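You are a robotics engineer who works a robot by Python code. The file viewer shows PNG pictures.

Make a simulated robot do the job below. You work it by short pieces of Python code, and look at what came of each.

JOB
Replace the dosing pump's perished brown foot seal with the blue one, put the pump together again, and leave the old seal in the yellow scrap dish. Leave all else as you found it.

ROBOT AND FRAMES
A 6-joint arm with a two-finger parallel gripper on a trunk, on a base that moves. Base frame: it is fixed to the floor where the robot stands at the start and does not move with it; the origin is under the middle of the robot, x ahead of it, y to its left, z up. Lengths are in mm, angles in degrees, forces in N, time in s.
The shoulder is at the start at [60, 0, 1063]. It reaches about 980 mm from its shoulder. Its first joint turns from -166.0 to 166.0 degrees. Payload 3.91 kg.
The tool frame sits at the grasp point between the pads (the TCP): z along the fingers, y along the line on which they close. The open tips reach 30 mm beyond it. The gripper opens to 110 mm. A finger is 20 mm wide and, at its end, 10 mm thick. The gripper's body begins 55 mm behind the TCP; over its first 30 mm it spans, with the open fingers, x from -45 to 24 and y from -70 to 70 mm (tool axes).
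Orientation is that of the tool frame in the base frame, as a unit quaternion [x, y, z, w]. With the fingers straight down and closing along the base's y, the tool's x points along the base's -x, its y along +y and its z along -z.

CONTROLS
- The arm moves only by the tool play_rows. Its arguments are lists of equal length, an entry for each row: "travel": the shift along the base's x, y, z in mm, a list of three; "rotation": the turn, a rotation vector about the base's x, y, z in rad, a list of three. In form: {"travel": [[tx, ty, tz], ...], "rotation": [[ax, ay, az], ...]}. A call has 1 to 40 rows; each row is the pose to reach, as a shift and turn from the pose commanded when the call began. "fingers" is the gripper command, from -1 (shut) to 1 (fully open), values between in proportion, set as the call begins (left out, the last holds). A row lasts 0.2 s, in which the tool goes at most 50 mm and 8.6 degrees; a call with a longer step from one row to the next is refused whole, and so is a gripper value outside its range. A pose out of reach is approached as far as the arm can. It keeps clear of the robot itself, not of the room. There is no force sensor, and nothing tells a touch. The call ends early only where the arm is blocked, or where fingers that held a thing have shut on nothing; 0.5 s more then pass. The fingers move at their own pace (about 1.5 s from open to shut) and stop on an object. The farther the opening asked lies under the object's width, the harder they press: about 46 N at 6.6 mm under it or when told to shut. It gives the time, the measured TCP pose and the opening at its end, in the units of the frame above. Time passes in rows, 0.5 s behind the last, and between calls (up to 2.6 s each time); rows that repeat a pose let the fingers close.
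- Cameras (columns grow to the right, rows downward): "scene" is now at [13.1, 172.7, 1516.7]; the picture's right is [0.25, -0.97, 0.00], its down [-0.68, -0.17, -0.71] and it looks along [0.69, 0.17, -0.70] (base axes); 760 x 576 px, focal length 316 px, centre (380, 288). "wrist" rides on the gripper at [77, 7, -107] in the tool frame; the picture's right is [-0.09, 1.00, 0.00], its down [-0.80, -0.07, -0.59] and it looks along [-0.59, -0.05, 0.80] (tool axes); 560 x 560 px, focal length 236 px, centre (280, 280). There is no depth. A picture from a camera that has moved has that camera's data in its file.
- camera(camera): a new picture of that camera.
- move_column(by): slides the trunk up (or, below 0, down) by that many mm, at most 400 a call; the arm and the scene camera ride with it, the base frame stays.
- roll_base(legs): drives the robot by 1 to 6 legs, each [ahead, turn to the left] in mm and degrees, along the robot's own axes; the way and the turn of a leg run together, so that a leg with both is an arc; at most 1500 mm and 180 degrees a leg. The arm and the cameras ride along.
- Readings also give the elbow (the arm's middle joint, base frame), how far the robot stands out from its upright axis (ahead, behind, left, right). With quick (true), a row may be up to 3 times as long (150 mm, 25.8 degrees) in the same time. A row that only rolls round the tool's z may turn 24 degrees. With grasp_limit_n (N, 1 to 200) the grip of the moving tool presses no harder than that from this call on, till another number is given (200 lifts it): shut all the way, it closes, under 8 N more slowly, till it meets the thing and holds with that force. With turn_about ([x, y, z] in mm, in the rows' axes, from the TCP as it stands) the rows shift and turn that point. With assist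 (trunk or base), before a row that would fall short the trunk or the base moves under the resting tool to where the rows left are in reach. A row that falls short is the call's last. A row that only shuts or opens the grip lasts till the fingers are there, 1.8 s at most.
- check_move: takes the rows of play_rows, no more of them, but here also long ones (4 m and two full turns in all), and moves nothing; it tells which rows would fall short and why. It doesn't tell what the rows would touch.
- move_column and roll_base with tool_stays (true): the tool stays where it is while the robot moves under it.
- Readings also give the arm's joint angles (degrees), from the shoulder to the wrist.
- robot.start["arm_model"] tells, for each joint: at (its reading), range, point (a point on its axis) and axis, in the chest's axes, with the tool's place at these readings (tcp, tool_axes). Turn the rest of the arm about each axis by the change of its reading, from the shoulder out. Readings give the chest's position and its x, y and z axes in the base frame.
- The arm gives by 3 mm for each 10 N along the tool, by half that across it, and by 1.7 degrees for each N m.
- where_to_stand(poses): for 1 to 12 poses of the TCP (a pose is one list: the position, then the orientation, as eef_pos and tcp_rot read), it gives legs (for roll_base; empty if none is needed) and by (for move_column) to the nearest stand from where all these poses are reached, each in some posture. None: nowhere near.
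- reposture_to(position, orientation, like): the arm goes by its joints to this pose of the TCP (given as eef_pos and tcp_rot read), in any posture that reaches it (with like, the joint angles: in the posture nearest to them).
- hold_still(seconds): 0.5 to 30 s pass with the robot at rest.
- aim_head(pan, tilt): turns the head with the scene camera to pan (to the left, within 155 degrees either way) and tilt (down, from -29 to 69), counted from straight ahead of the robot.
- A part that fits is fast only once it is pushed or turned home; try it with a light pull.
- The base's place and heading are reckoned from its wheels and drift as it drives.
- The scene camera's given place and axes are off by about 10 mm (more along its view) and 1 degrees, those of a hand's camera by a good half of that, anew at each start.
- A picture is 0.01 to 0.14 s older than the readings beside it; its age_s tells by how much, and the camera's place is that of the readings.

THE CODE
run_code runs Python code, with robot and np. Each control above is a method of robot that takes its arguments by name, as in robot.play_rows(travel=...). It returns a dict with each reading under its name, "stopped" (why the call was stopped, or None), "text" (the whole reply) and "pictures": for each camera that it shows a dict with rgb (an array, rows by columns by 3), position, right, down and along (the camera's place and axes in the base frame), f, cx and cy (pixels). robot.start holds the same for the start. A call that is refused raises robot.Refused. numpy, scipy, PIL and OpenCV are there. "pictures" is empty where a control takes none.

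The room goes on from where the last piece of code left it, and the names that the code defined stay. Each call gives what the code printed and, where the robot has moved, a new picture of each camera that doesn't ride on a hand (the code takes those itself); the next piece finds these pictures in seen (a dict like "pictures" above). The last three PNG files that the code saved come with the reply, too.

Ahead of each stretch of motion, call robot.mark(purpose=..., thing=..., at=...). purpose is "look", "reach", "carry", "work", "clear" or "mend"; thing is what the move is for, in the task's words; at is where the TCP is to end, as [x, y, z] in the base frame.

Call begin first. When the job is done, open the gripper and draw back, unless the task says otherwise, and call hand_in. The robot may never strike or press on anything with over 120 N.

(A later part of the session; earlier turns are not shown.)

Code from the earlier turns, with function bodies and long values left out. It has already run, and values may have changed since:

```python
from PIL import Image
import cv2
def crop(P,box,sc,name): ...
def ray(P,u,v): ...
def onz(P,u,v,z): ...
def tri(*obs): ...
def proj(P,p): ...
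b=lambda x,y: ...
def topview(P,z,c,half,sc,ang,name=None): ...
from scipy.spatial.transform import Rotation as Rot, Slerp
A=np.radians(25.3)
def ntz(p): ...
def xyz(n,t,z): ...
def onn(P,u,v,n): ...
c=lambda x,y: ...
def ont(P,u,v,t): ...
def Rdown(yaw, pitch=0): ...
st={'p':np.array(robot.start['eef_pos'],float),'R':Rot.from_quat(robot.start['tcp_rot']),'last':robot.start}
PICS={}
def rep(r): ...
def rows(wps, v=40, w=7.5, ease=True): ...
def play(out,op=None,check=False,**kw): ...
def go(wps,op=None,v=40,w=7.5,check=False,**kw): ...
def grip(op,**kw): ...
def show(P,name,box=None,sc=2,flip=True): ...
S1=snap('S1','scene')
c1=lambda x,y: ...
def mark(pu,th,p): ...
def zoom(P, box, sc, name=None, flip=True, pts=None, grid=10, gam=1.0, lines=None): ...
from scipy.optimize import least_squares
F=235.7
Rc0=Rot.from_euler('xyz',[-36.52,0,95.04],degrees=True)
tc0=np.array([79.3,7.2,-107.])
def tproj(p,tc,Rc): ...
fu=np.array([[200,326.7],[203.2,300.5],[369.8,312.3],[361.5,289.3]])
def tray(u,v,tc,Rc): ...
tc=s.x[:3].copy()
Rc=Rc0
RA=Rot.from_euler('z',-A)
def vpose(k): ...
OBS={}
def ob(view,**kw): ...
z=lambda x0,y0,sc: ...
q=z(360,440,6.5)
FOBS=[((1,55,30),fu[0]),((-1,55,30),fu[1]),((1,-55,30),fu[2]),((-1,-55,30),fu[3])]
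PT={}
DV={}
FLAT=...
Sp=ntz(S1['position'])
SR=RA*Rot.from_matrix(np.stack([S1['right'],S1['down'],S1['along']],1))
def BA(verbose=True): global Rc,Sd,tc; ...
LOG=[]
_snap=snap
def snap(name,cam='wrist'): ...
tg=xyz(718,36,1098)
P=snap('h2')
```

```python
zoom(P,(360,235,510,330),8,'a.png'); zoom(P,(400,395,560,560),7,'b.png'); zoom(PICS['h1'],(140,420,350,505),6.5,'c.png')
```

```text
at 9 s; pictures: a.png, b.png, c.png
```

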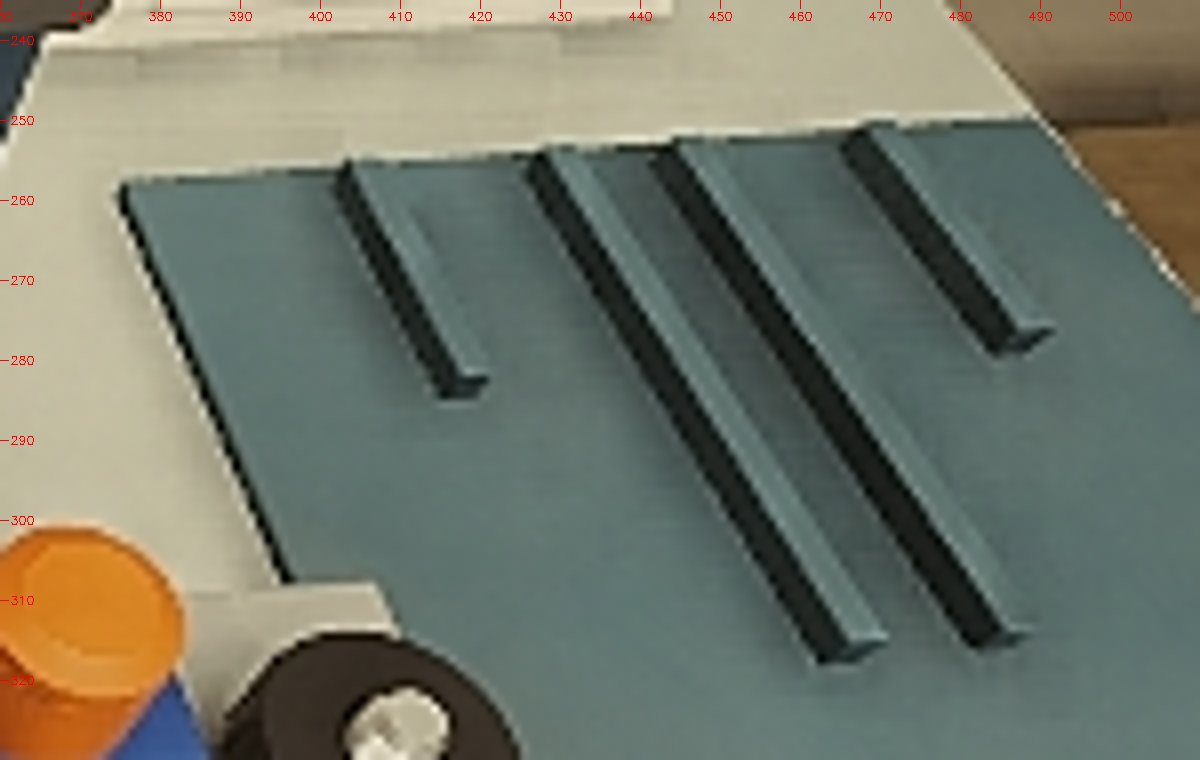

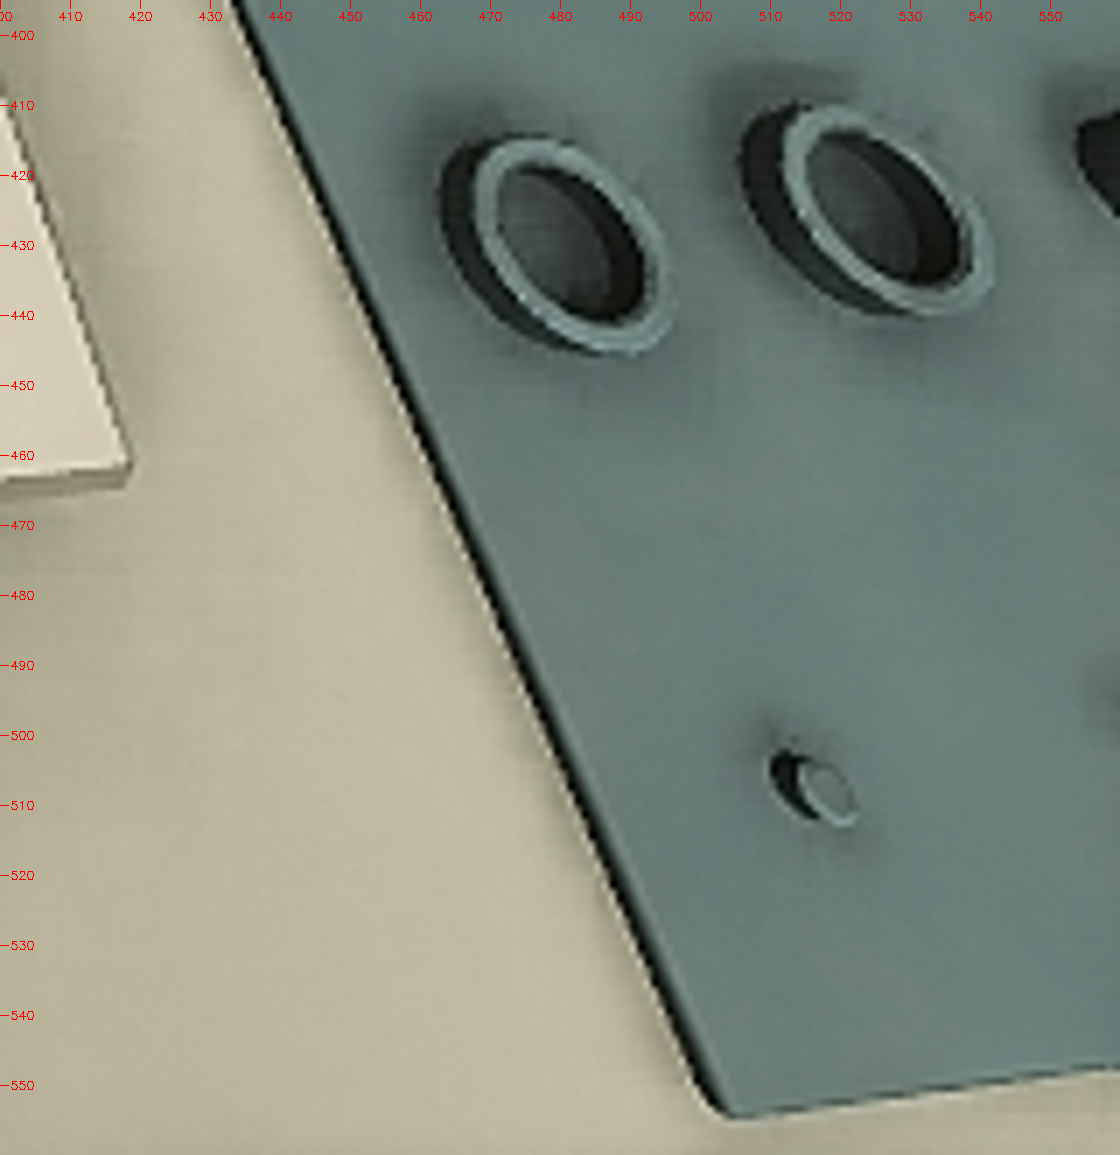

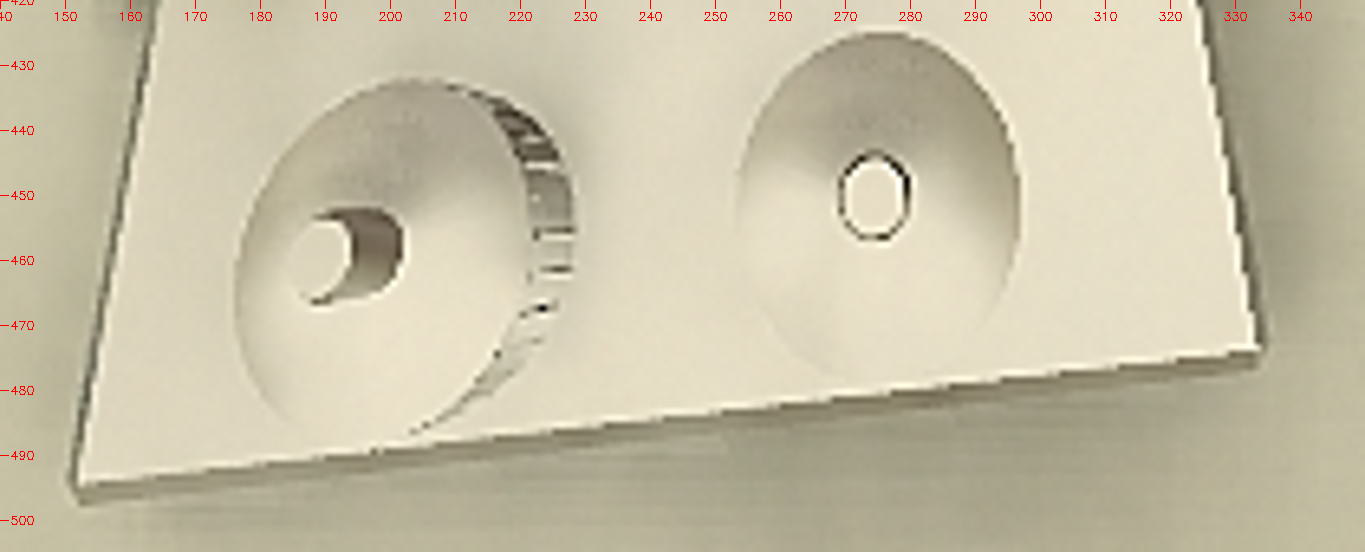

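```python
q=z(190,280,6); ob('h2',capL=q(563,219),capR=q(1085,177),brFL=q(127,631),brBL=q(153,260),brBR=q(1302,167),rodL=q(228,362),rodR=q(1330,268),yBL=q(444,217),yFL=q(451,384),yFR=q(1187,317))
FOBS+=[((1,18,30),np.array(q(406,252))),((1,-18,30),np.array(q(747,222)))]
q=z(0,260,4); ob('h2',mLBL=q(385,109),mLBR=q(804,76),ringLL=q(447,183),ringLR=q(671,167),discL=q(359,419),discR=q(622,396),tsL=q(216,754),tsR=q(542,719))
q=z(360,235,8); ob('h2',mRBL=q(124,184),mRBR=q(1036,118),r1f=q(365,159),r2f=q(563,147),r3f=q(692,138),r4f=q(881,124),r1n=q(472,377),r2n=q(870,637),r3n=q(1017,627),r4n=q(1037,328))
q=z(400,395,7); ob('h2',big1=q(572,245),big2=q(885,210),pin1=q(827,792),baseFR=q(130,463),mRFL=q(722,1119))
ob('h2',baseFL=(227.3,483))
q=z(115,315,6); ob('h1',yFL=q(305,325),yFR=q(991,265),yBR=q(977,107),baseFL=(151.7,494.3),baseFR=(333.7,473.7))
q=z(350,225,4.5); ob('S1',mLBR=q(442,243),tsL=q(174,457),tsR=q(325,484),mRFL=q(1059,860))
def vpose(k):
    Q=PICS[k]; M=np.stack([Q['right'],Q['down'],Q['along']],1)
    R=Rot.from_matrix(M)*Rc0.inv()
    return ntz(Q['position']-R.apply(tc0)),RA*R
for k in ['sheet','h1','h2']:
    print(k,vpose(k)[0]-ntz(PICS[k]['cmd'][0]))
BA()
```

```text
sheet [-0.73 -0.43  0.18]
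h1 [ 0.23 -1.49 -0.01]
h2 [ 1.13 -0.28 -0.54]
tc [  79.07    9.23 -107.78] [0.59 0.4  0.57] rot [-0.36  0.01 -0.11] [0.12 0.22 0.1 ] scene [-6.14 11.52  9.41  0.34  0.08 -0.56] hw 9.513817547844768
h1 rms 0.17 [ 0.55  0.21  0.24  0.04 -0.04  0.03] []
h2 rms 0.17 [-0.16 -0.17 -0.01 -0.03 -0.   -0.  ] []
sheet rms 0.13 [-0.29 -0.05 -0.24  0.01  0.05 -0.02] []
S1 rms 0.23  []
fing rms 0.42  []
baseFL [621.47  99.3  903.18] [0.85 0.84 2.2 ]
baseFR [621.59 -93.51 903.19] [0.91 0.93 2.2 ]
big1 [ 641.65 -183.17  889.41] [1.04 1.45 2.34]
big2 [ 641.8  -236.82  889.43] [1.09 1.81 2.34]
brBL [746.72  99.15 996.95] [0.93 0.78 1.52]
brBR [746.74 -91.84 996.97] [1.02 0.8  1.52]
brFL [690.67  98.6  996.92] [0.67 0.74 1.51]
brFR [691.4  -92.34 996.98] [0.78 0.78 1.52]
capL [ 719.44   35.92 1051.82] [0.7  0.43 1.17]
capR [ 719.43  -28.67 1051.82] [0.72 0.44 1.16]
discL [757.44 291.15 885.76] [1.29 2.2  2.49]
discR [757.34 205.19 885.77] [1.28 1.59 2.49]
mLBL [893.05 336.37 877.99] [2.24 2.75 2.33]
mLBR [894.41 161.29 877.99] [2.4  1.46 2.33]
mRBL [ 915.1  -154.57  878.  ] [2.58 1.18 2.33]
mRBR [ 915.54 -376.48  877.99] [2.89 2.92 2.33]
mRFL [ 546.68 -153.4   877.96] [1.27 1.44 2.33]
pin1 [ 576.39 -183.53  885.1 ] [1.08 1.48 2.41]
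pin2 [ 576.29 -237.36  885.11] [1.13 1.8  2.42]
pin3 [ 576.44 -291.04  885.1 ] [1.19 2.18 2.42]
r1f [ 906.44 -203.41  890.8 ] [2.47 1.55 2.44]
r1n [ 845.96 -200.95  890.8 ] [2.12 1.79 2.44]
r2f [ 905.91 -248.55  890.81] [2.52 1.95 2.44]
r2n [ 781.58 -248.46  890.81] [1.63 1.95 2.44]
r3f [ 905.78 -279.27  890.8 ] [2.55 2.22 2.44]
r3n [ 781.4  -277.72  890.79] [1.66 2.17 2.44]
r4f [ 906.27 -324.54  890.8 ] [2.6  2.61 2.44]
r4n [ 847.68 -323.51  890.81] [2.18 2.5  2.44]
ringLL [848.73 292.19 884.73] [1.88 2.36 2.6 ]
ringLR [848.68 205.81 884.72] [1.89 1.72 2.6 ]
rodL [ 718.9    82.12 1018.21] [0.76 0.66 1.39]
rodR [ 719.39  -75.22 1018.24] [0.81 0.68 1.39]
shL [958.93 117.8  882.22] [2.94 1.59 2.74]
shR [ 951.73 -303.7   883.57] [7.02 6.11 7.17]
sm1 [ 642.08 -290.42  889.89] [1.18 2.36 2.78]
sm2 [ 642.2  -344.13  889.89] [1.24 2.86 2.79]
tsL [665.85 291.28 890.2 ] [0.99 2.23 2.69]
tsR [666.24 204.49 891.  ] [0.96 1.63 2.81]
yBL [ 730.58   50.83 1034.18] [0.87 0.53 1.34]
yBR [ 731.34  -43.45 1034.18] [0.89 0.54 1.34]
yFL [ 707.49   50.93 1034.15] [0.68 0.51 1.33]
yFR [ 707.66  -43.68 1034.21] [0.7  0.53 1.32]
at 9 s; pictures: none, as the robot has not moved
```

```python
G={}
G['capL']=np.array([719,36.6,1069.5])
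mark('reach','left orange cap',xyz(*G['capL']))
go([(xyz(*G['capL']),Rdown(0))],v=14)
P0=snap('capL_open')
grip(0,grasp_limit_n=35)
P=snap('capL_grip')
def pair(Ps,box,sc,name,**kw): Image.fromarray(np.hstack([zoom(PICS[p] if isinstance(p,str) else p,box,sc,**kw) for p in Ps])).save(name)
pair([P0,P],(235,255,335,355),7,'a.png')
```

```text
t 10.1 ntz [ 718.65   37.25 1070.  ] cmd [ 719.    36.6 1069.5] rot err [-0.16  0.2  -0.01] w 36.1 stop None J [-3.5, 17.3, 0.0, 103.7, -0.1, 59.2, 4.5]
capL_open eef-cmd [-0.35  0.65  0.5 ] cam-cmd [-0.48 -0.12 -0.34] rot [-0.15  0.19 -0.09]
t 11.2 ntz [ 717.49   37.14 1069.4 ] cmd [ 719.    36.6 1069.5] rot err [-0.27  0.17 -0.01] w 17.2 stop None J [-3.6, 17.4, 0.0, 103.7, -0.2, 59.1, 4.5]
capL_grip eef-cmd [-1.51  0.54 -0.1 ] cam-cmd [ 0.33 -0.25 -1.12] rot [-0.14  0.24 -0.06]
at 11 s; pictures: scene, a.png
```

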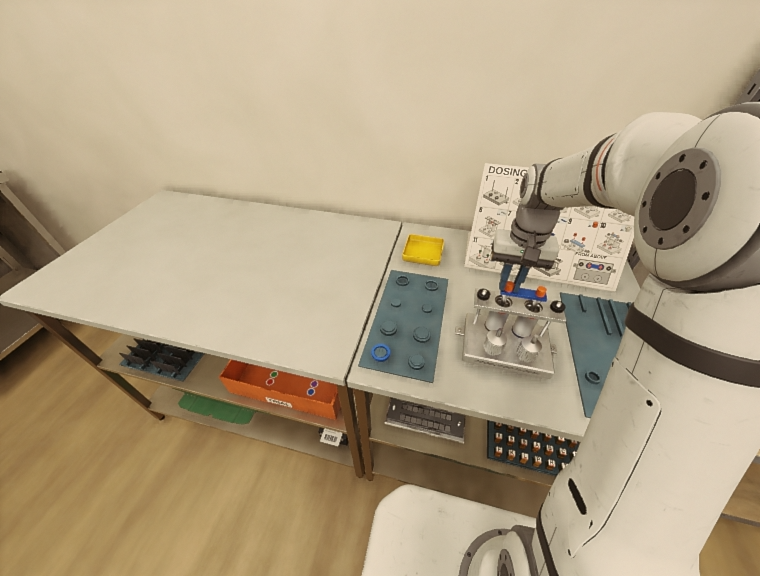

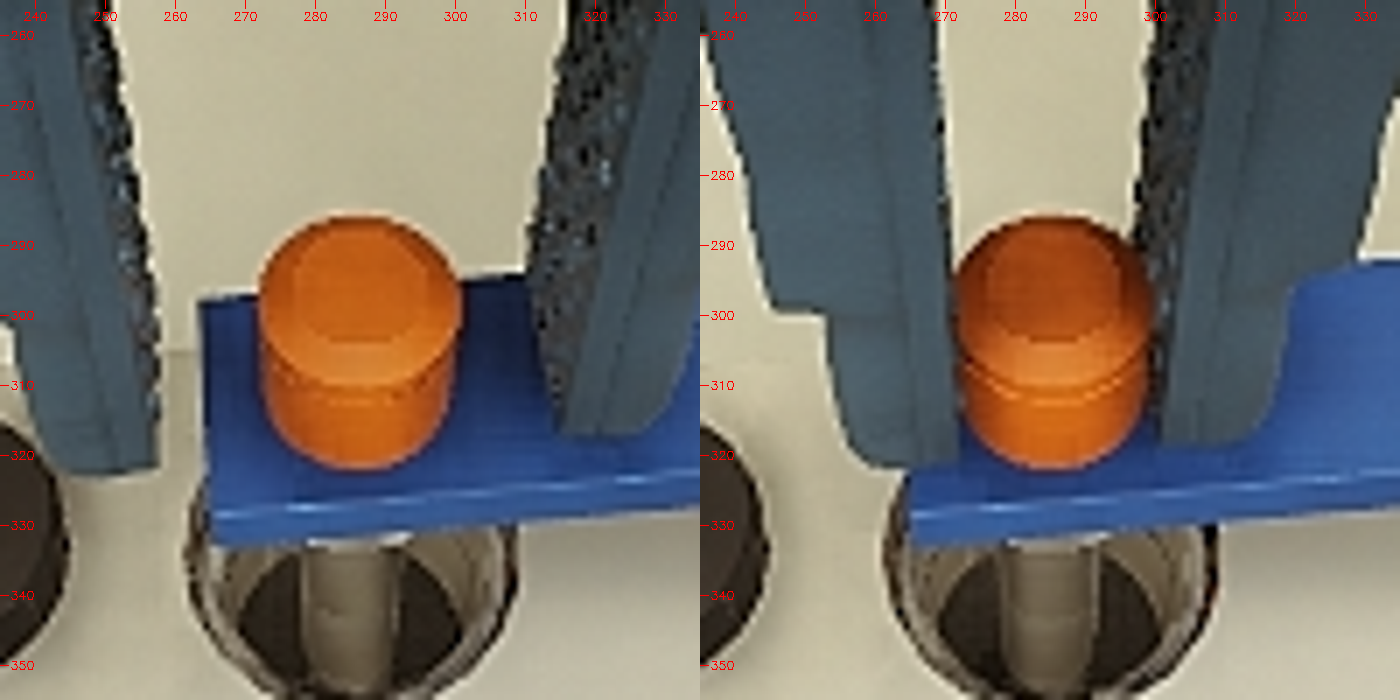

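```python
mark('work','left orange cap',xyz(*(G['capL']+[0,0,6])))
go([(xyz(*(G['capL']+[0,-0.4,6])),Rdown(0))],v=2)
P=snap('capL_pull')
pair(['capL_grip',P],(200,255,440,375),3.3,'a.png',grid=20)
pair(['capL_grip',P],(235,255,335,355),7,'b.png')
```

```text
t 12.6 ntz [ 718.58   34.52 1075.  ] cmd [ 719.    36.2 1075.5] rot err [-0.05  0.22 -0.12] w 17.2 stop None J [-3.4, 17.2, 0.0, 103.1, 0.0, 60.0, 4.3]
capL_pull eef-cmd [-0.42 -1.68 -0.5 ] cam-cmd [ 1.48 -0.88 -1.51] rot [ 0.02  0.29 -0.03]
at 13 s; pictures: scene, a.png, b.png
```

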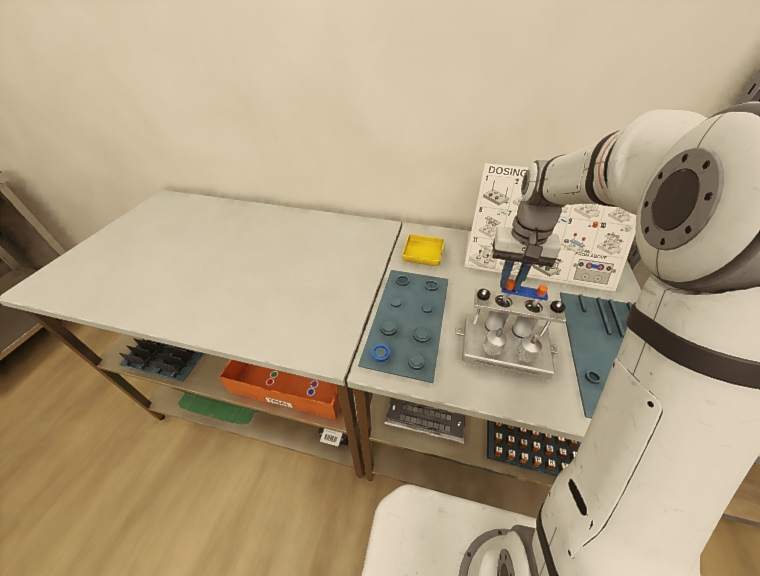

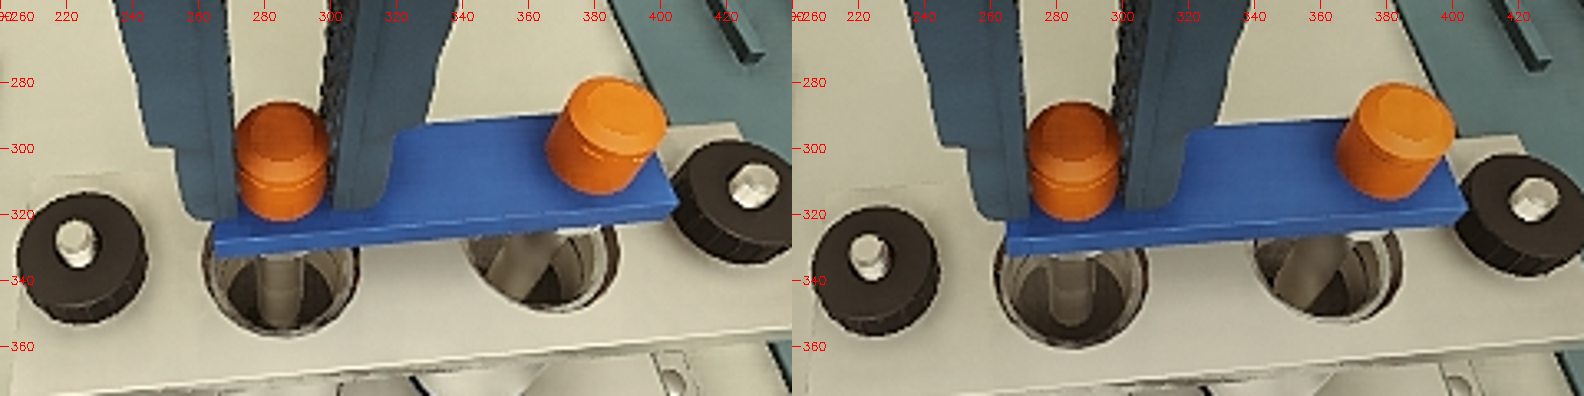

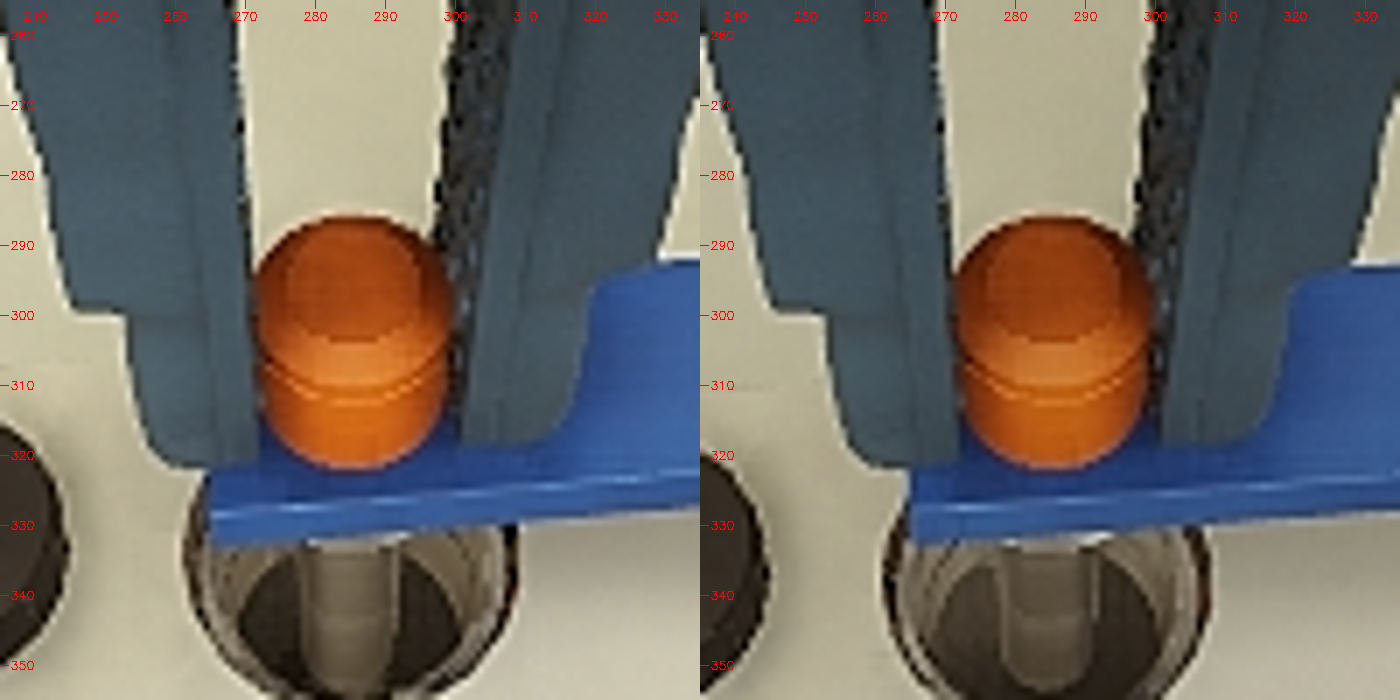

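```python
def cam(k):
    p,R=vpose(k); d=DV.get(k,np.zeros(6)); return p+d[:3],Rot.from_rotvec(d[3:]/57.3)*R
def wproj(k,X):
    p,R=cam(k) if isinstance(k,str) else k; X=np.asarray(X,float); return tproj(R.inv().apply(X.reshape(-1,3)-p),tc,Rc).reshape(X.shape[:-1]+(2,))
def wz(k,u,v,zz):
    p,R=cam(k); o=p+R.apply(tc); d=(R*Rc).apply([(280-u)/F,(280-v)/F,1]); return o+d*(zz-o[2])/d[2]
def top(k,c,half,sc,ticks=True,circ=(),gam=1.0):
    hx,hy=(half,half) if np.isscalar(half) else half
    jj,ii=np.meshgrid(np.arange(int(2*hy*sc)),np.arange(int(2*hx*sc)))
    X=np.stack([c[0]+hx-(ii+.5)/sc,c[1]+hy-(jj+.5)/sc,np.full(ii.shape,c[2],float)],-1)
    uv=wproj(k,X).astype(np.float32)
    im=cv2.remap(np.ascontiguousarray(PICS[k]['rgb'][::-1,::-1]),uv[...,0]-.5,uv[...,1]-.5,cv2.INTER_CUBIC)
    if gam!=1: im=(255*(im/255.)**gam).astype(np.uint8)
    if ticks:
        for t_ in range(int(np.ceil((c[1]-hy)/10))*10,int(c[1]+hy),10):
            x=int((c[1]+hy-t_)*sc); cv2.line(im,(x,0),(x,8),(255,0,0)); cv2.putText(im,str(t_),(x-12,20),0,.4,(255,0,0))
        for n_ in range(int(np.ceil((c[0]-hx)/10))*10,int(c[0]+hx),10):
            y=int((c[0]+hx-n_)*sc); cv2.line(im,(0,y),(8,y),(255,0,0)); cv2.putText(im,str(n_),(10,y+4),0,.4,(255,0,0))
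    for n_,t_,r_ in circ:
        for a in np.arange(0,6.28,0.13): cv2.circle(im,(int((c[1]+hy-t_-r_*np.cos(a))*sc),int((c[0]+hx-n_-r_*np.sin(a))*sc)),1,(255,0,255),-1)
    return im
def sv(name,*ims): Image.fromarray(np.hstack(ims)).save(name)
zoom(PICS['capL_pull'],(255,310,395,370),11,'a.png',gam=0.7)
sv('b.png',top('h2',PT['discR'],30,8),top('h2',PT['ringLR'],30,8),top('h2',PT['tsR'],30,8))
sv('c.png',top('capL_pull',[719,4,997],(40,105),7,gam=0.8))
```

```text
at 13 s; pictures: a.png, b.png, c.png
```

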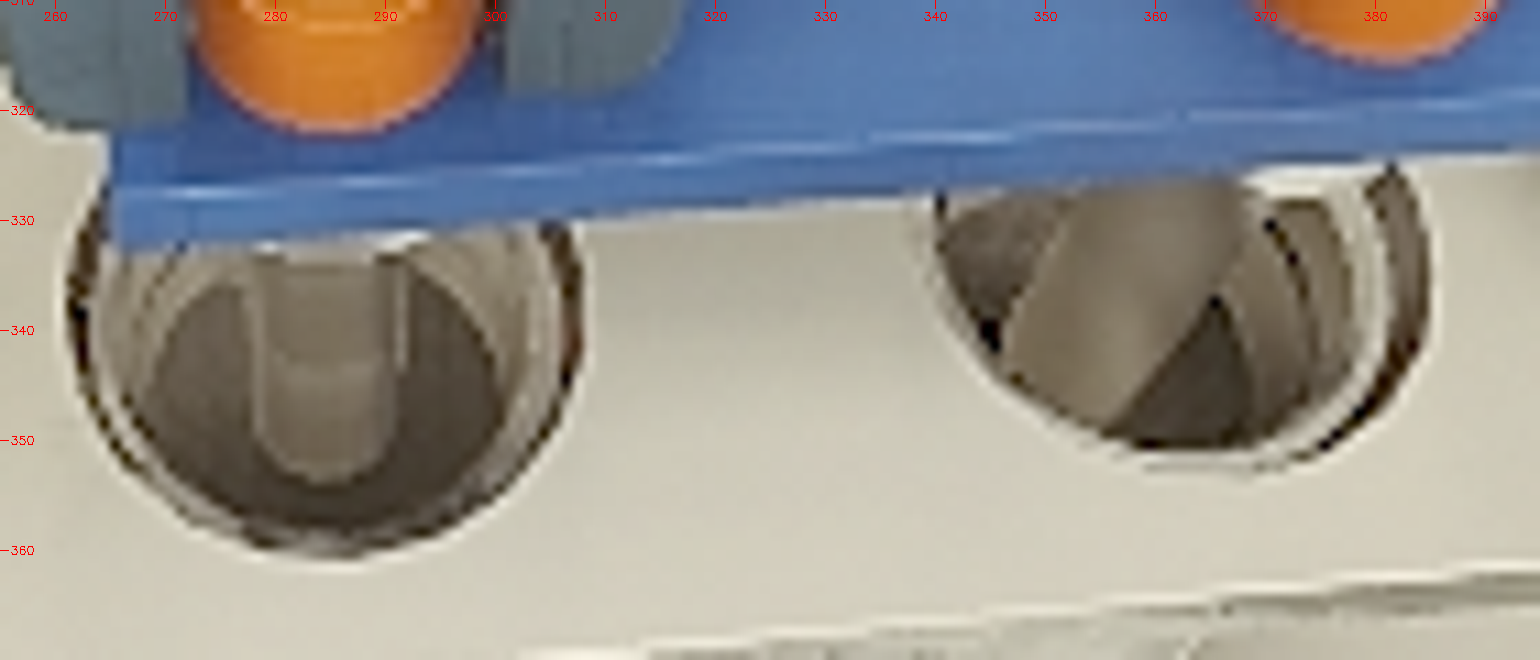

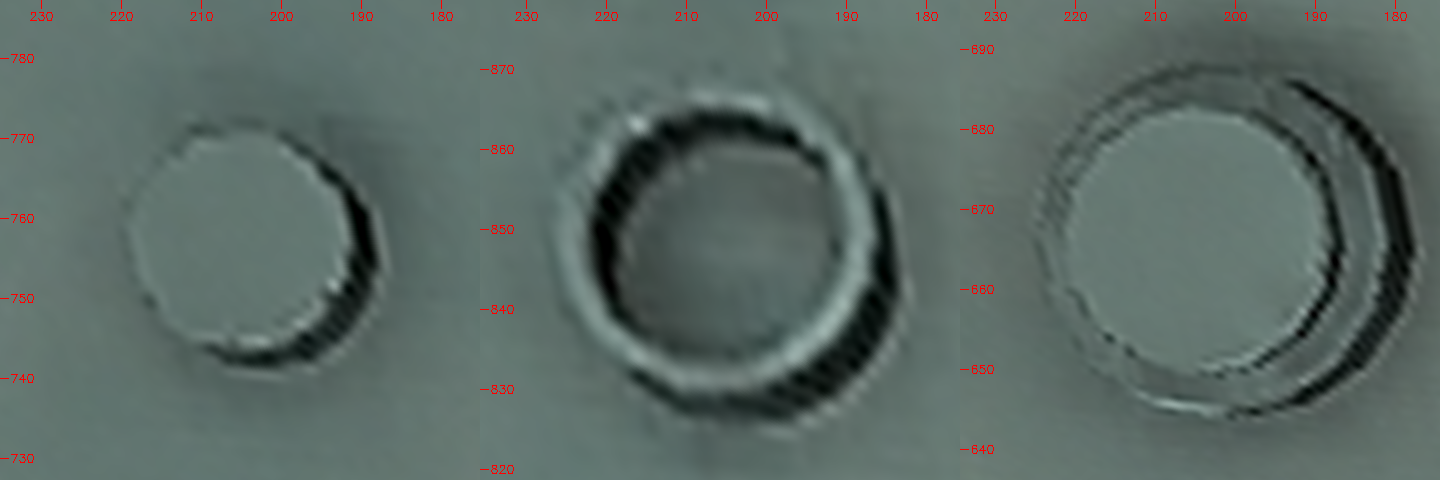

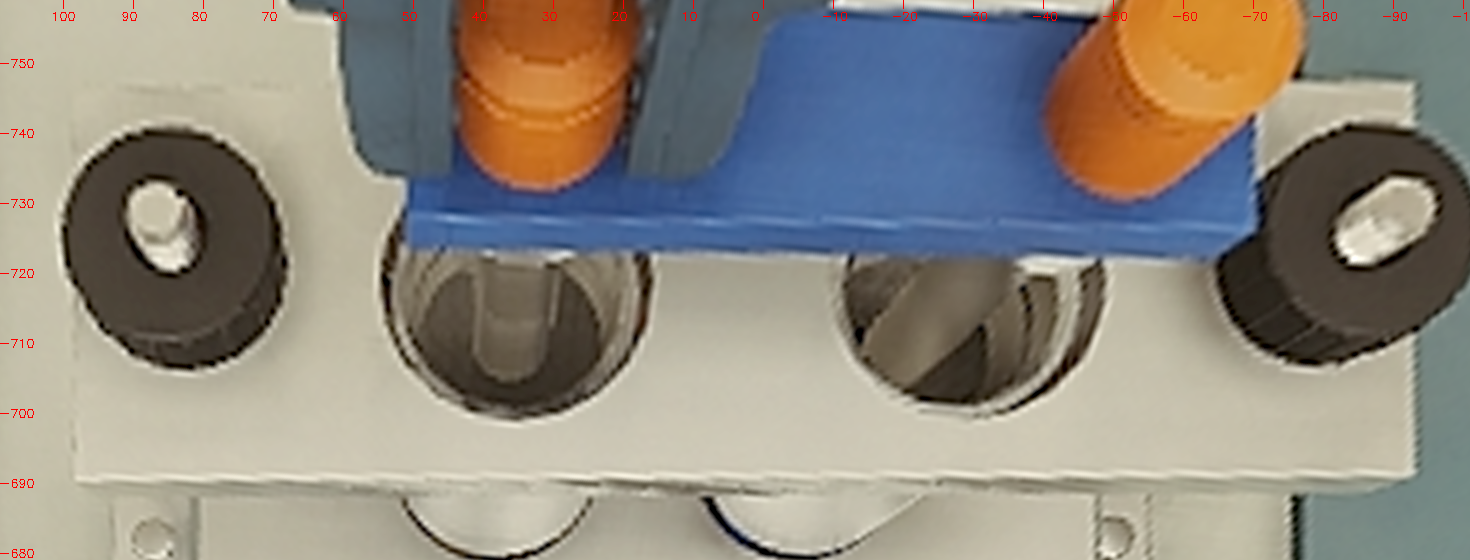

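```python
mark('clear','left orange cap',xyz(719,36.2,1069.5))
go([(xyz(719,36.2,1069.5),Rdown(0))],v=3)
grip(40)
G['yoke']=np.array([719,4.0,1054.5])
mark('reach','blue yoke with the plungers',xyz(*G['yoke']))
go([(xyz(719,36.2,1092),Rdown(0))],v=12)
go([(xyz(719,20,1095),Rdown(0)),(xyz(719,4,1090),Rdown(0)),(xyz(719,4,1072),Rdown(0))],op=110,v=[6,6,9])
P=snap('y_pre'); show(P,'a.png'); sv('b.png',top('y_pre',[719,4,1034.3],(40,105),7,gam=0.8))
```

```text
t 13.2 ntz [ 718.88   37.03 1069.7 ] cmd [ 719.    36.2 1069.5] rot err [-0.14  0.09 -0.01] w 17.2 stop None J [-3.5, 17.5, 0.0, 103.5, -0.1, 59.2, 4.4]
t 14.1 ntz [ 719.59   35.26 1068.6 ] cmd [ 719.    36.2 1069.5] rot err [-0.14  0.09 -0.01] w 40.0 stop None J [-3.5, 17.5, 0.0, 103.6, -0.2, 59.1, 4.5]
t 14.9 ntz [ 719.73   35.08 1092.  ] cmd [ 719.    36.2 1092. ] rot err [-0.14  0.09 -0.01] w 40.0 stop None J [-3.4, 16.3, 0.0, 101.6, -0.1, 62.3, 4.3]
t 17.1 ntz [ 718.29    3.02 1071.6 ] cmd [ 719.    4. 1072.] rot err [-0.16  0.2  -0.01] w 109.8 stop None J [0.4, 17.1, 0.0, 103.7, -0.1, 59.5, 0.5]
y_pre eef-cmd [-0.71 -0.98 -0.4 ] cam-cmd [ 1.16 -1.12 -0.73] rot [-0.06  0.17 -0.05]
at 17 s; pictures: scene, a.png, b.png
```

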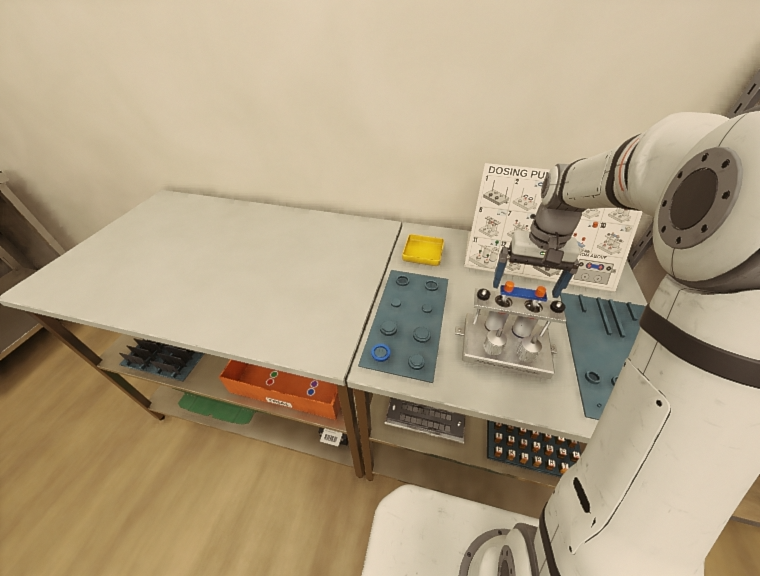

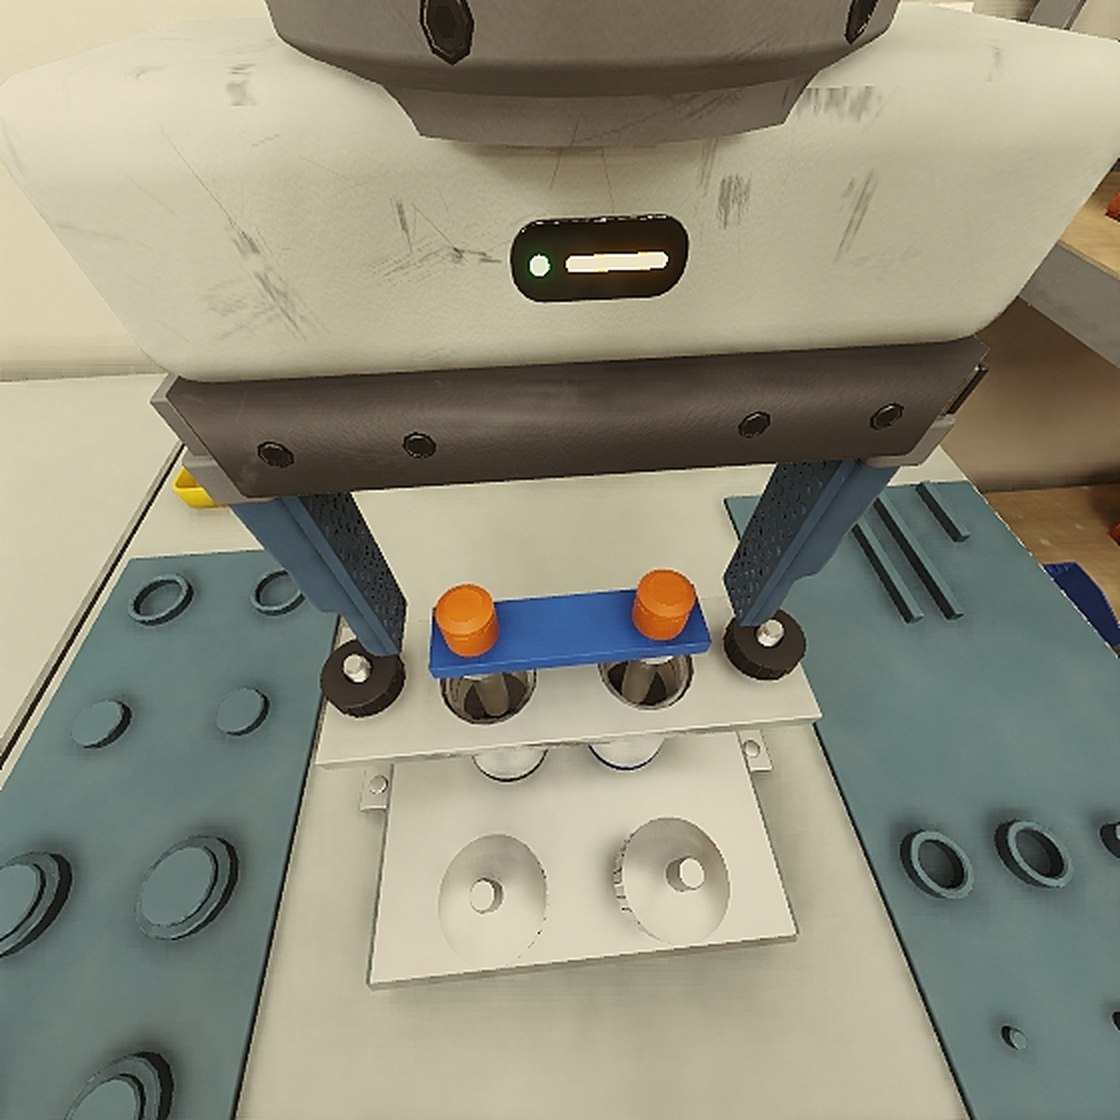

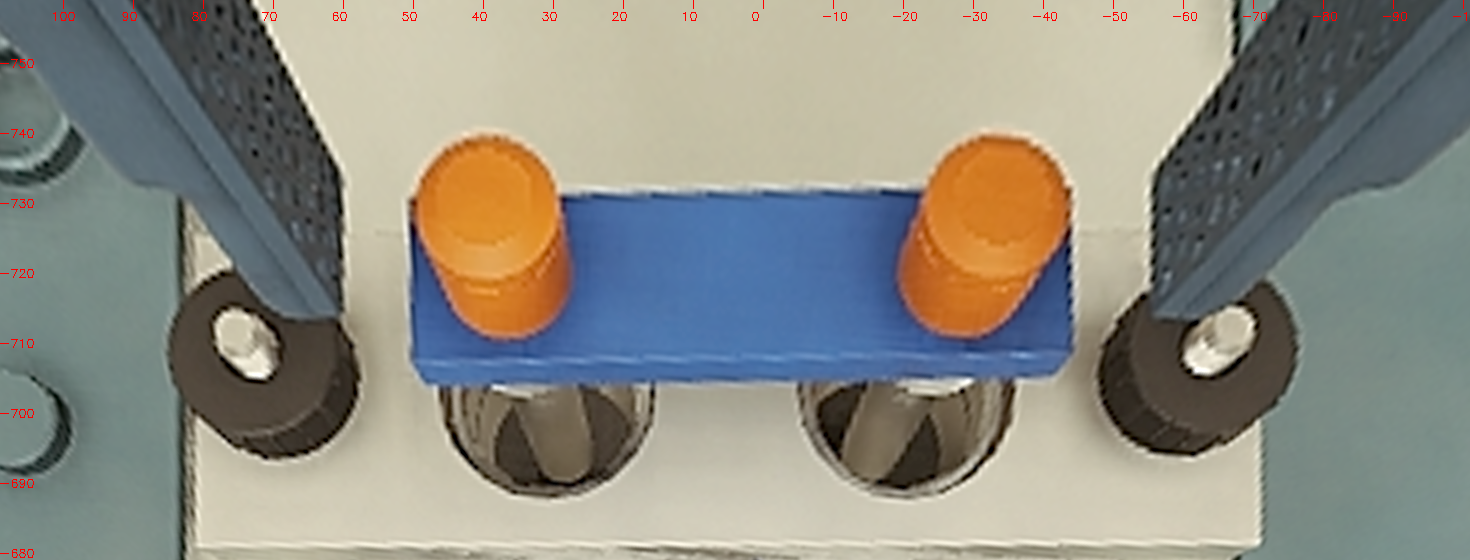

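```python
MAN=set(OBS.keys())
STATIC=['mLBL','mLBR','ringLL','ringLR','discL','discR','tsL','tsR','mRBL','mRBR','mRFL','r1f','r2f','r3f','r4f','r1n','r2n','r3n','r4n','big1','big2','sm1','sm2','pin1','pin2','pin3','baseFL','baseFR','rodL','rodR','brFL','brFR','vL','vR','boltL','boltR']
HALF=dict(ringLL=22,ringLR=22,discL=18,discR=18,tsL=24,tsR=24,big1=19,big2=19,sm1=13,sm2=13,rodL=6,rodR=6,vL=7,vR=7,boltL=7,boltR=7)
q=z(140,420,6.5); ob('h1',vL=q(318,260),vR=q(874,197)); ob('h2',vL=(287,442.7),vR=(377.5,433.3))
q=z(115,315,6); ob('h1',boltL=q(280,556),boltR=q(1274,456)); q=z(190,280,6); ob('h2',boltL=q(189,680),boltR=q(1220,579))
MAN=set(OBS.keys())
def gray(im): return cv2.cvtColor(im,cv2.COLOR_RGB2GRAY).astype(np.float32)
def track(v,names=None,thr=0.9):
    n=0
    for k in (names or STATIC):
        if (v,k) in MAN or k not in PT: continue
        OBS.pop((v,k),None)
        X=PT[k]; p,R=cam(v)
        if Rc.inv().apply(R.inv().apply(X-p)-tc)[2]<30: continue
        h=HALF.get(k,9)
        u=wproj(v,X+np.array([[h,0,0],[-h,0,0],[0,h,0],[0,-h,0]]))
        if u.min()<2 or u.max()>558: continue
        def dirv(w): p,R=cam(w); d=X-p-R.apply(tc); return d/np.linalg.norm(d)
        refs=[w for (w,kk) in MAN if kk==k and w!='S1']
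        w=max(refs,key=lambda w:dirv(w)@dirv(v))
        if dirv(w)@dirv(v)<np.cos(np.radians(14)): continue
        a=gray(top(w,X,h,4,False)); b_=gray(top(v,X,h+4,4,False))
        m=cv2.matchTemplate(b_,a,cv2.TM_CCOEFF_NORMED); i,j=np.unravel_index(m.argmax(),m.shape)
        if m[i,j]<thr or min(i,j)<1 or max(i,j)>m.shape[0]-2: continue
        di=0.5*(m[i-1,j]-m[i+1,j])/(m[i-1,j]-2*m[i,j]+m[i+1,j]); dj=0.5*(m[i,j-1]-m[i,j+1])/(m[i,j-1]-2*m[i,j]+m[i,j+1])
        OBS[(v,k)]=wproj(v,wz(w,*OBS[(w,k)],X[2])-np.array([(i+di-16)/4,(j+dj-16)/4,0])); n+=1
    return n
BA(False)
for v in ['capL_open','capL_pull','y_pre']: print(v,track(v))
BA(False)
def report():
    for v in DV:
        p,R=cam(v); print(v,'true-cmd',p-ntz(PICS[v]['cmd'][0]),np.degrees((R*(RA*PICS[v]['cmd'][1]).inv()).as_rotvec()))
report(); print({k:PT[k] for k in ['rodL','rodR','capL','capR','yFL','brFL','brFR','mRFL','baseFL','vL','vR']})
```

```text
tc [  79.08    9.24 -107.77] [0.59 0.4  0.57] rot [-0.35  0.01 -0.11] [0.12 0.22 0.1 ] scene [-6.13 11.55  9.37  0.34  0.08 -0.56] hw 9.514006068617029
h1 rms 0.17 [ 0.52  0.22  0.26  0.04 -0.05  0.03] []
h2 rms 0.17 [-0.15 -0.17 -0.03 -0.03  0.   -0.  ] []
sheet rms 0.13 [-0.29 -0.05 -0.24  0.01  0.05 -0.02] []
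S1 rms 0.23  []
fing rms 0.42  []
capL_open 23
capL_pull 24
y_pre 16
tc [  78.84    9.18 -108.02] [0.53 0.36 0.54] rot [-0.37  0.12 -0.13] [0.1 0.2 0.1] scene [-3.13 10.43  9.25  0.33  0.2  -0.55] hw 9.508777905482999
capL_open rms 0.12 [ 0.59 -0.07 -0.07  0.03 -0.03  0.02] []
capL_pull rms 0.11 [ 0.01  0.19 -0.08 -0.01 -0.04 -0.02] []
h1 rms 0.22 [ 0.47  0.27  0.39  0.04 -0.04  0.03] []
h2 rms 0.13 [-0.28 -0.47  0.22 -0.05  0.   -0.01] []
sheet rms 0.17 [-0.35 -0.03 -0.26  0.02  0.05 -0.02] []
y_pre rms 0.13 [-0.28  0.05 -0.17  0.    0.07  0.01] []
S1 rms 0.23  []
fing rms 0.43  []
h1 true-cmd [ 0.69 -1.22  0.38] [-0.02  0.11 -0.02]
sheet true-cmd [-1.09 -0.46 -0.08] [-0.02  0.22 -0.13]
h2 true-cmd [ 0.85 -0.75 -0.33] [-0.19  0.19 -0.07]
capL_open true-cmd [ 0.11 -0.19 -0.42] [-0.13  0.16 -0.06]
capL_pull true-cmd [ 1.48 -0.69 -1.58] [ 0.    0.25 -0.05]
y_pre true-cmd [ 0.87 -1.08 -0.9 ] [-0.06  0.24 -0.04]
{'rodL': array([ 718.36,   81.6 , 1019.71]), 'rodR': array([ 718.78,  -74.97, 1019.73]), 'capL': array([ 718.87,   35.65, 1052.87]), 'capR': array([ 718.89,  -28.65, 1052.86]), 'yFL': array([ 706.94,   50.59, 1035.3 ]), 'brFL': array([690.1 ,  98.02, 998.3 ]), 'brFR': array([690.89, -92.05, 998.35]), 'mRFL': array([ 546.62, -152.91,  880.13]), 'baseFL': array([621.06,  98.69, 905.18]), 'vL': array([645.95,  39.54, 983.4 ]), 'vR': array([646.02, -32.91, 982.55])}
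at 17 s; pictures: none, as the robot has not moved
```

```python
G['yoke']=np.array([718.4,4.1,1055.5]); RY=Rdown(0.25)
mark('reach','blue yoke with the plungers',xyz(*G['yoke']))
go([(xyz(*G['yoke']),RY)],v=9)
grip(0,grasp_limit_n=35)
P=snap('y_grip')
mark('work','plunger pair',xyz(*(G['yoke']+[0,0,40])))
if 88<st['last']['width']<97:
    go([(xyz(*(G['yoke']+[0,0,40])),RY)],v=8)
    P=snap('y_up40')
    pair(['y_grip','y_up40'],(180,240,400,400),3.5,'a.png',grid=20)
    Sx=snap('S','scene'); crop(Sx,(450,240,580,385),7,'b.png')
```

```text
t 17.9 ntz [ 718.41    3.52 1054.5 ] cmd [ 718.4    4.1 1055.5] rot err [-0.16  0.2  -0.26] w 109.8 stop None J [0.3, 18.1, 0.0, 105.2, -0.1, 57.0, 0.6]
t 19.2 ntz [ 718.94    3.71 1055.  ] cmd [ 718.4    4.1 1055.5] rot err [-0.16  0.2  -0.26] w 92.6 stop None J [0.3, 18.1, 0.0, 105.1, -0.1, 57.1, 0.6]
y_grip eef-cmd [ 0.54 -0.39 -0.5 ] cam-cmd [ 0.08 -0.51 -1.15] rot [-0.12  0.34 -0.33]
t 20.6 ntz [ 719.34    1.97 1095.7 ] cmd [ 718.4    4.1 1095.5] rot err [-0.16  0.2  -0.26] w 92.6 stop None J [0.4, 15.8, 0.0, 101.6, -0.1, 62.9, 0.5]
y_up40 eef-cmd [ 0.94 -2.13  0.2 ] cam-cmd [ 1.24 -0.49 -1.02] rot [ 0.01  0.3  -0.29]
at 21 s; pictures: scene, a.png, b.png
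```

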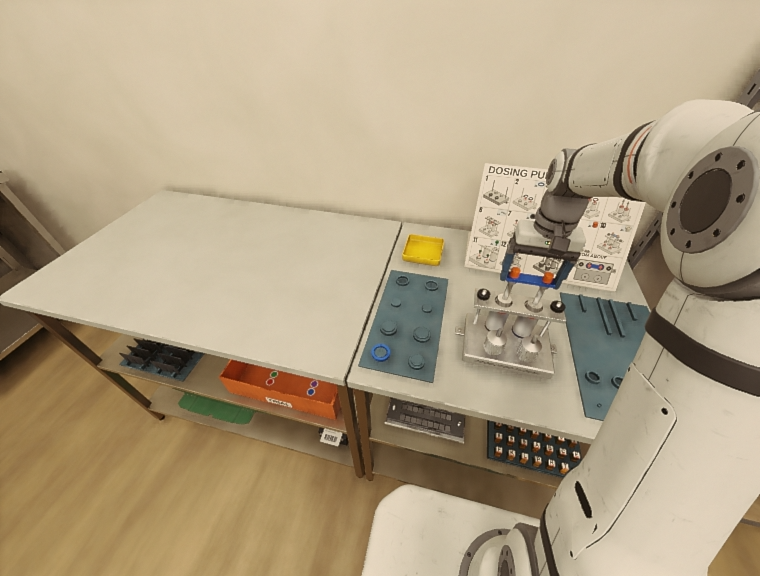

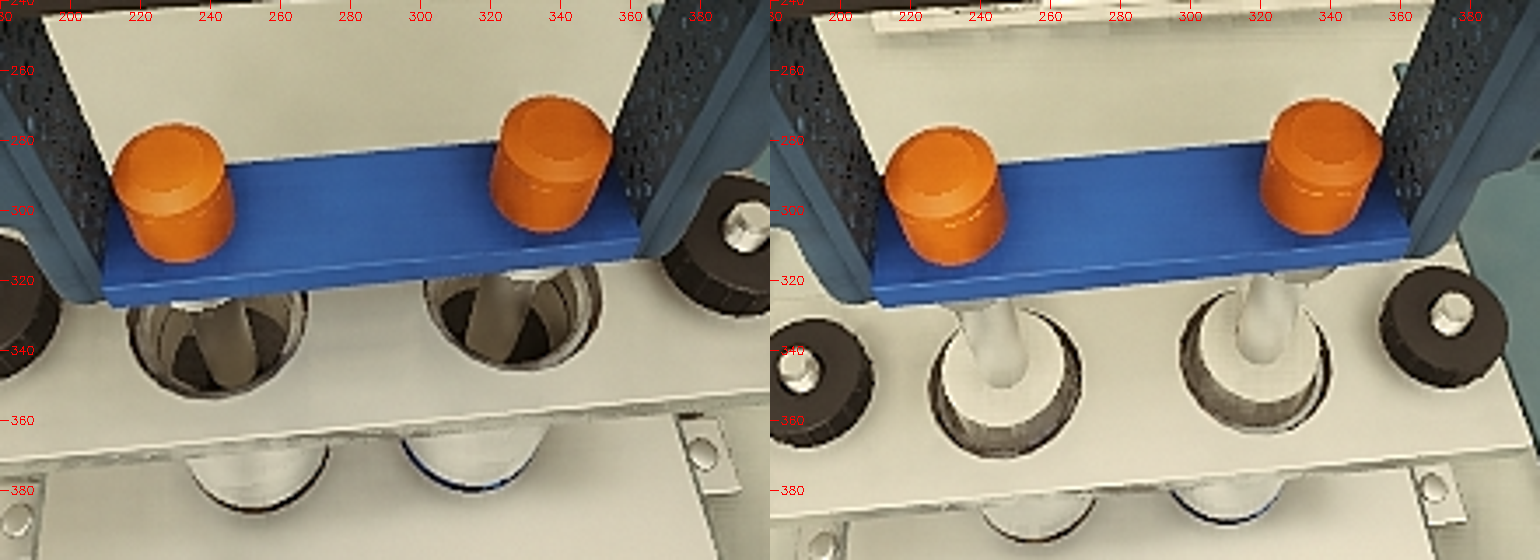

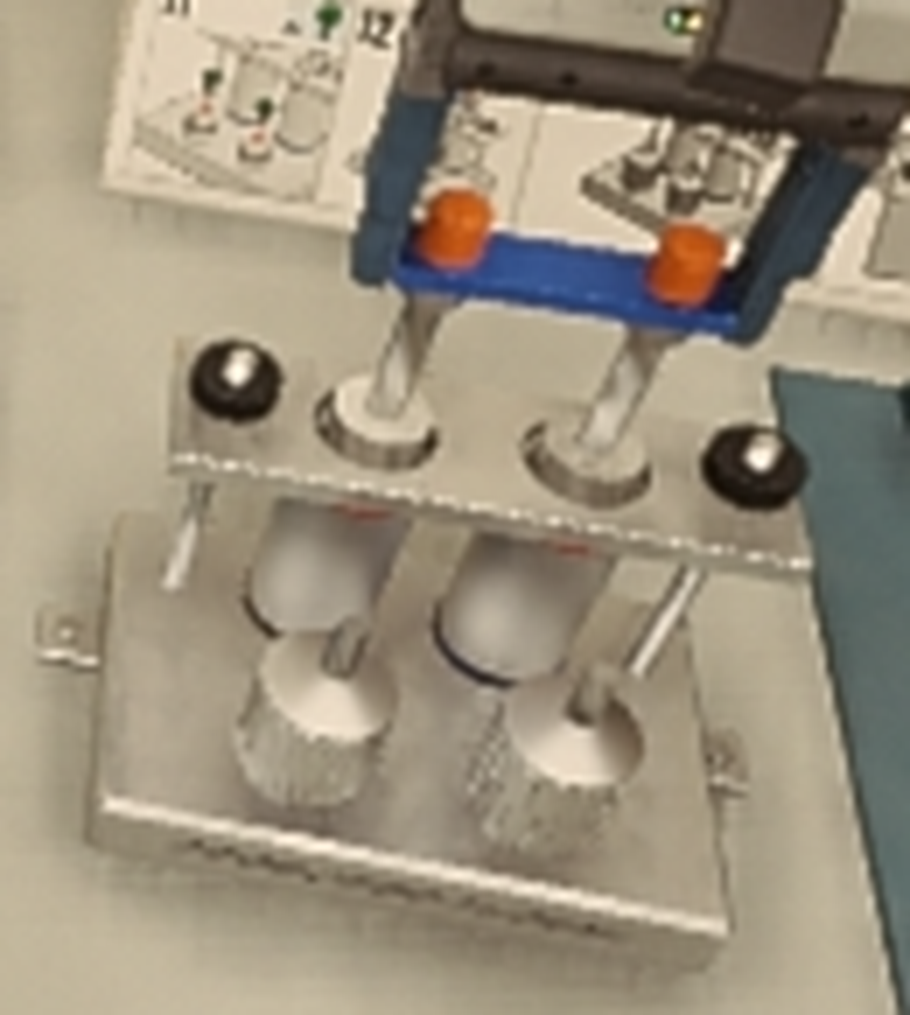

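```python
mark('work','plunger pair',xyz(*(G['yoke']+[0,0,100])))
go([(xyz(*(G['yoke']+[0,0,100])),RY)],v=12)
P=snap('y_up100'); zoom(P,(180,260,400,420),6,'a.png',grid=10)
Sx=snap('S_y100','scene'); zoom(Sx,(460,220,590,350),8,'b.png',flip=False)
```

```text
t 21.9 ntz [ 718.62    2.32 1156.  ] cmd [ 718.4    4.1 1155.5] rot err [-0.14  0.09 -0.26] w 92.6 stop None J [0.3, 13.2, 0.0, 95.5, -0.1, 71.6, 0.5]
y_up100 eef-cmd [ 0.22 -1.78  0.5 ] cam-cmd [ 1.81 -0.31 -0.48] rot [-0.05  0.28 -0.22]
at 22 s; pictures: scene, a.png, b.png
```

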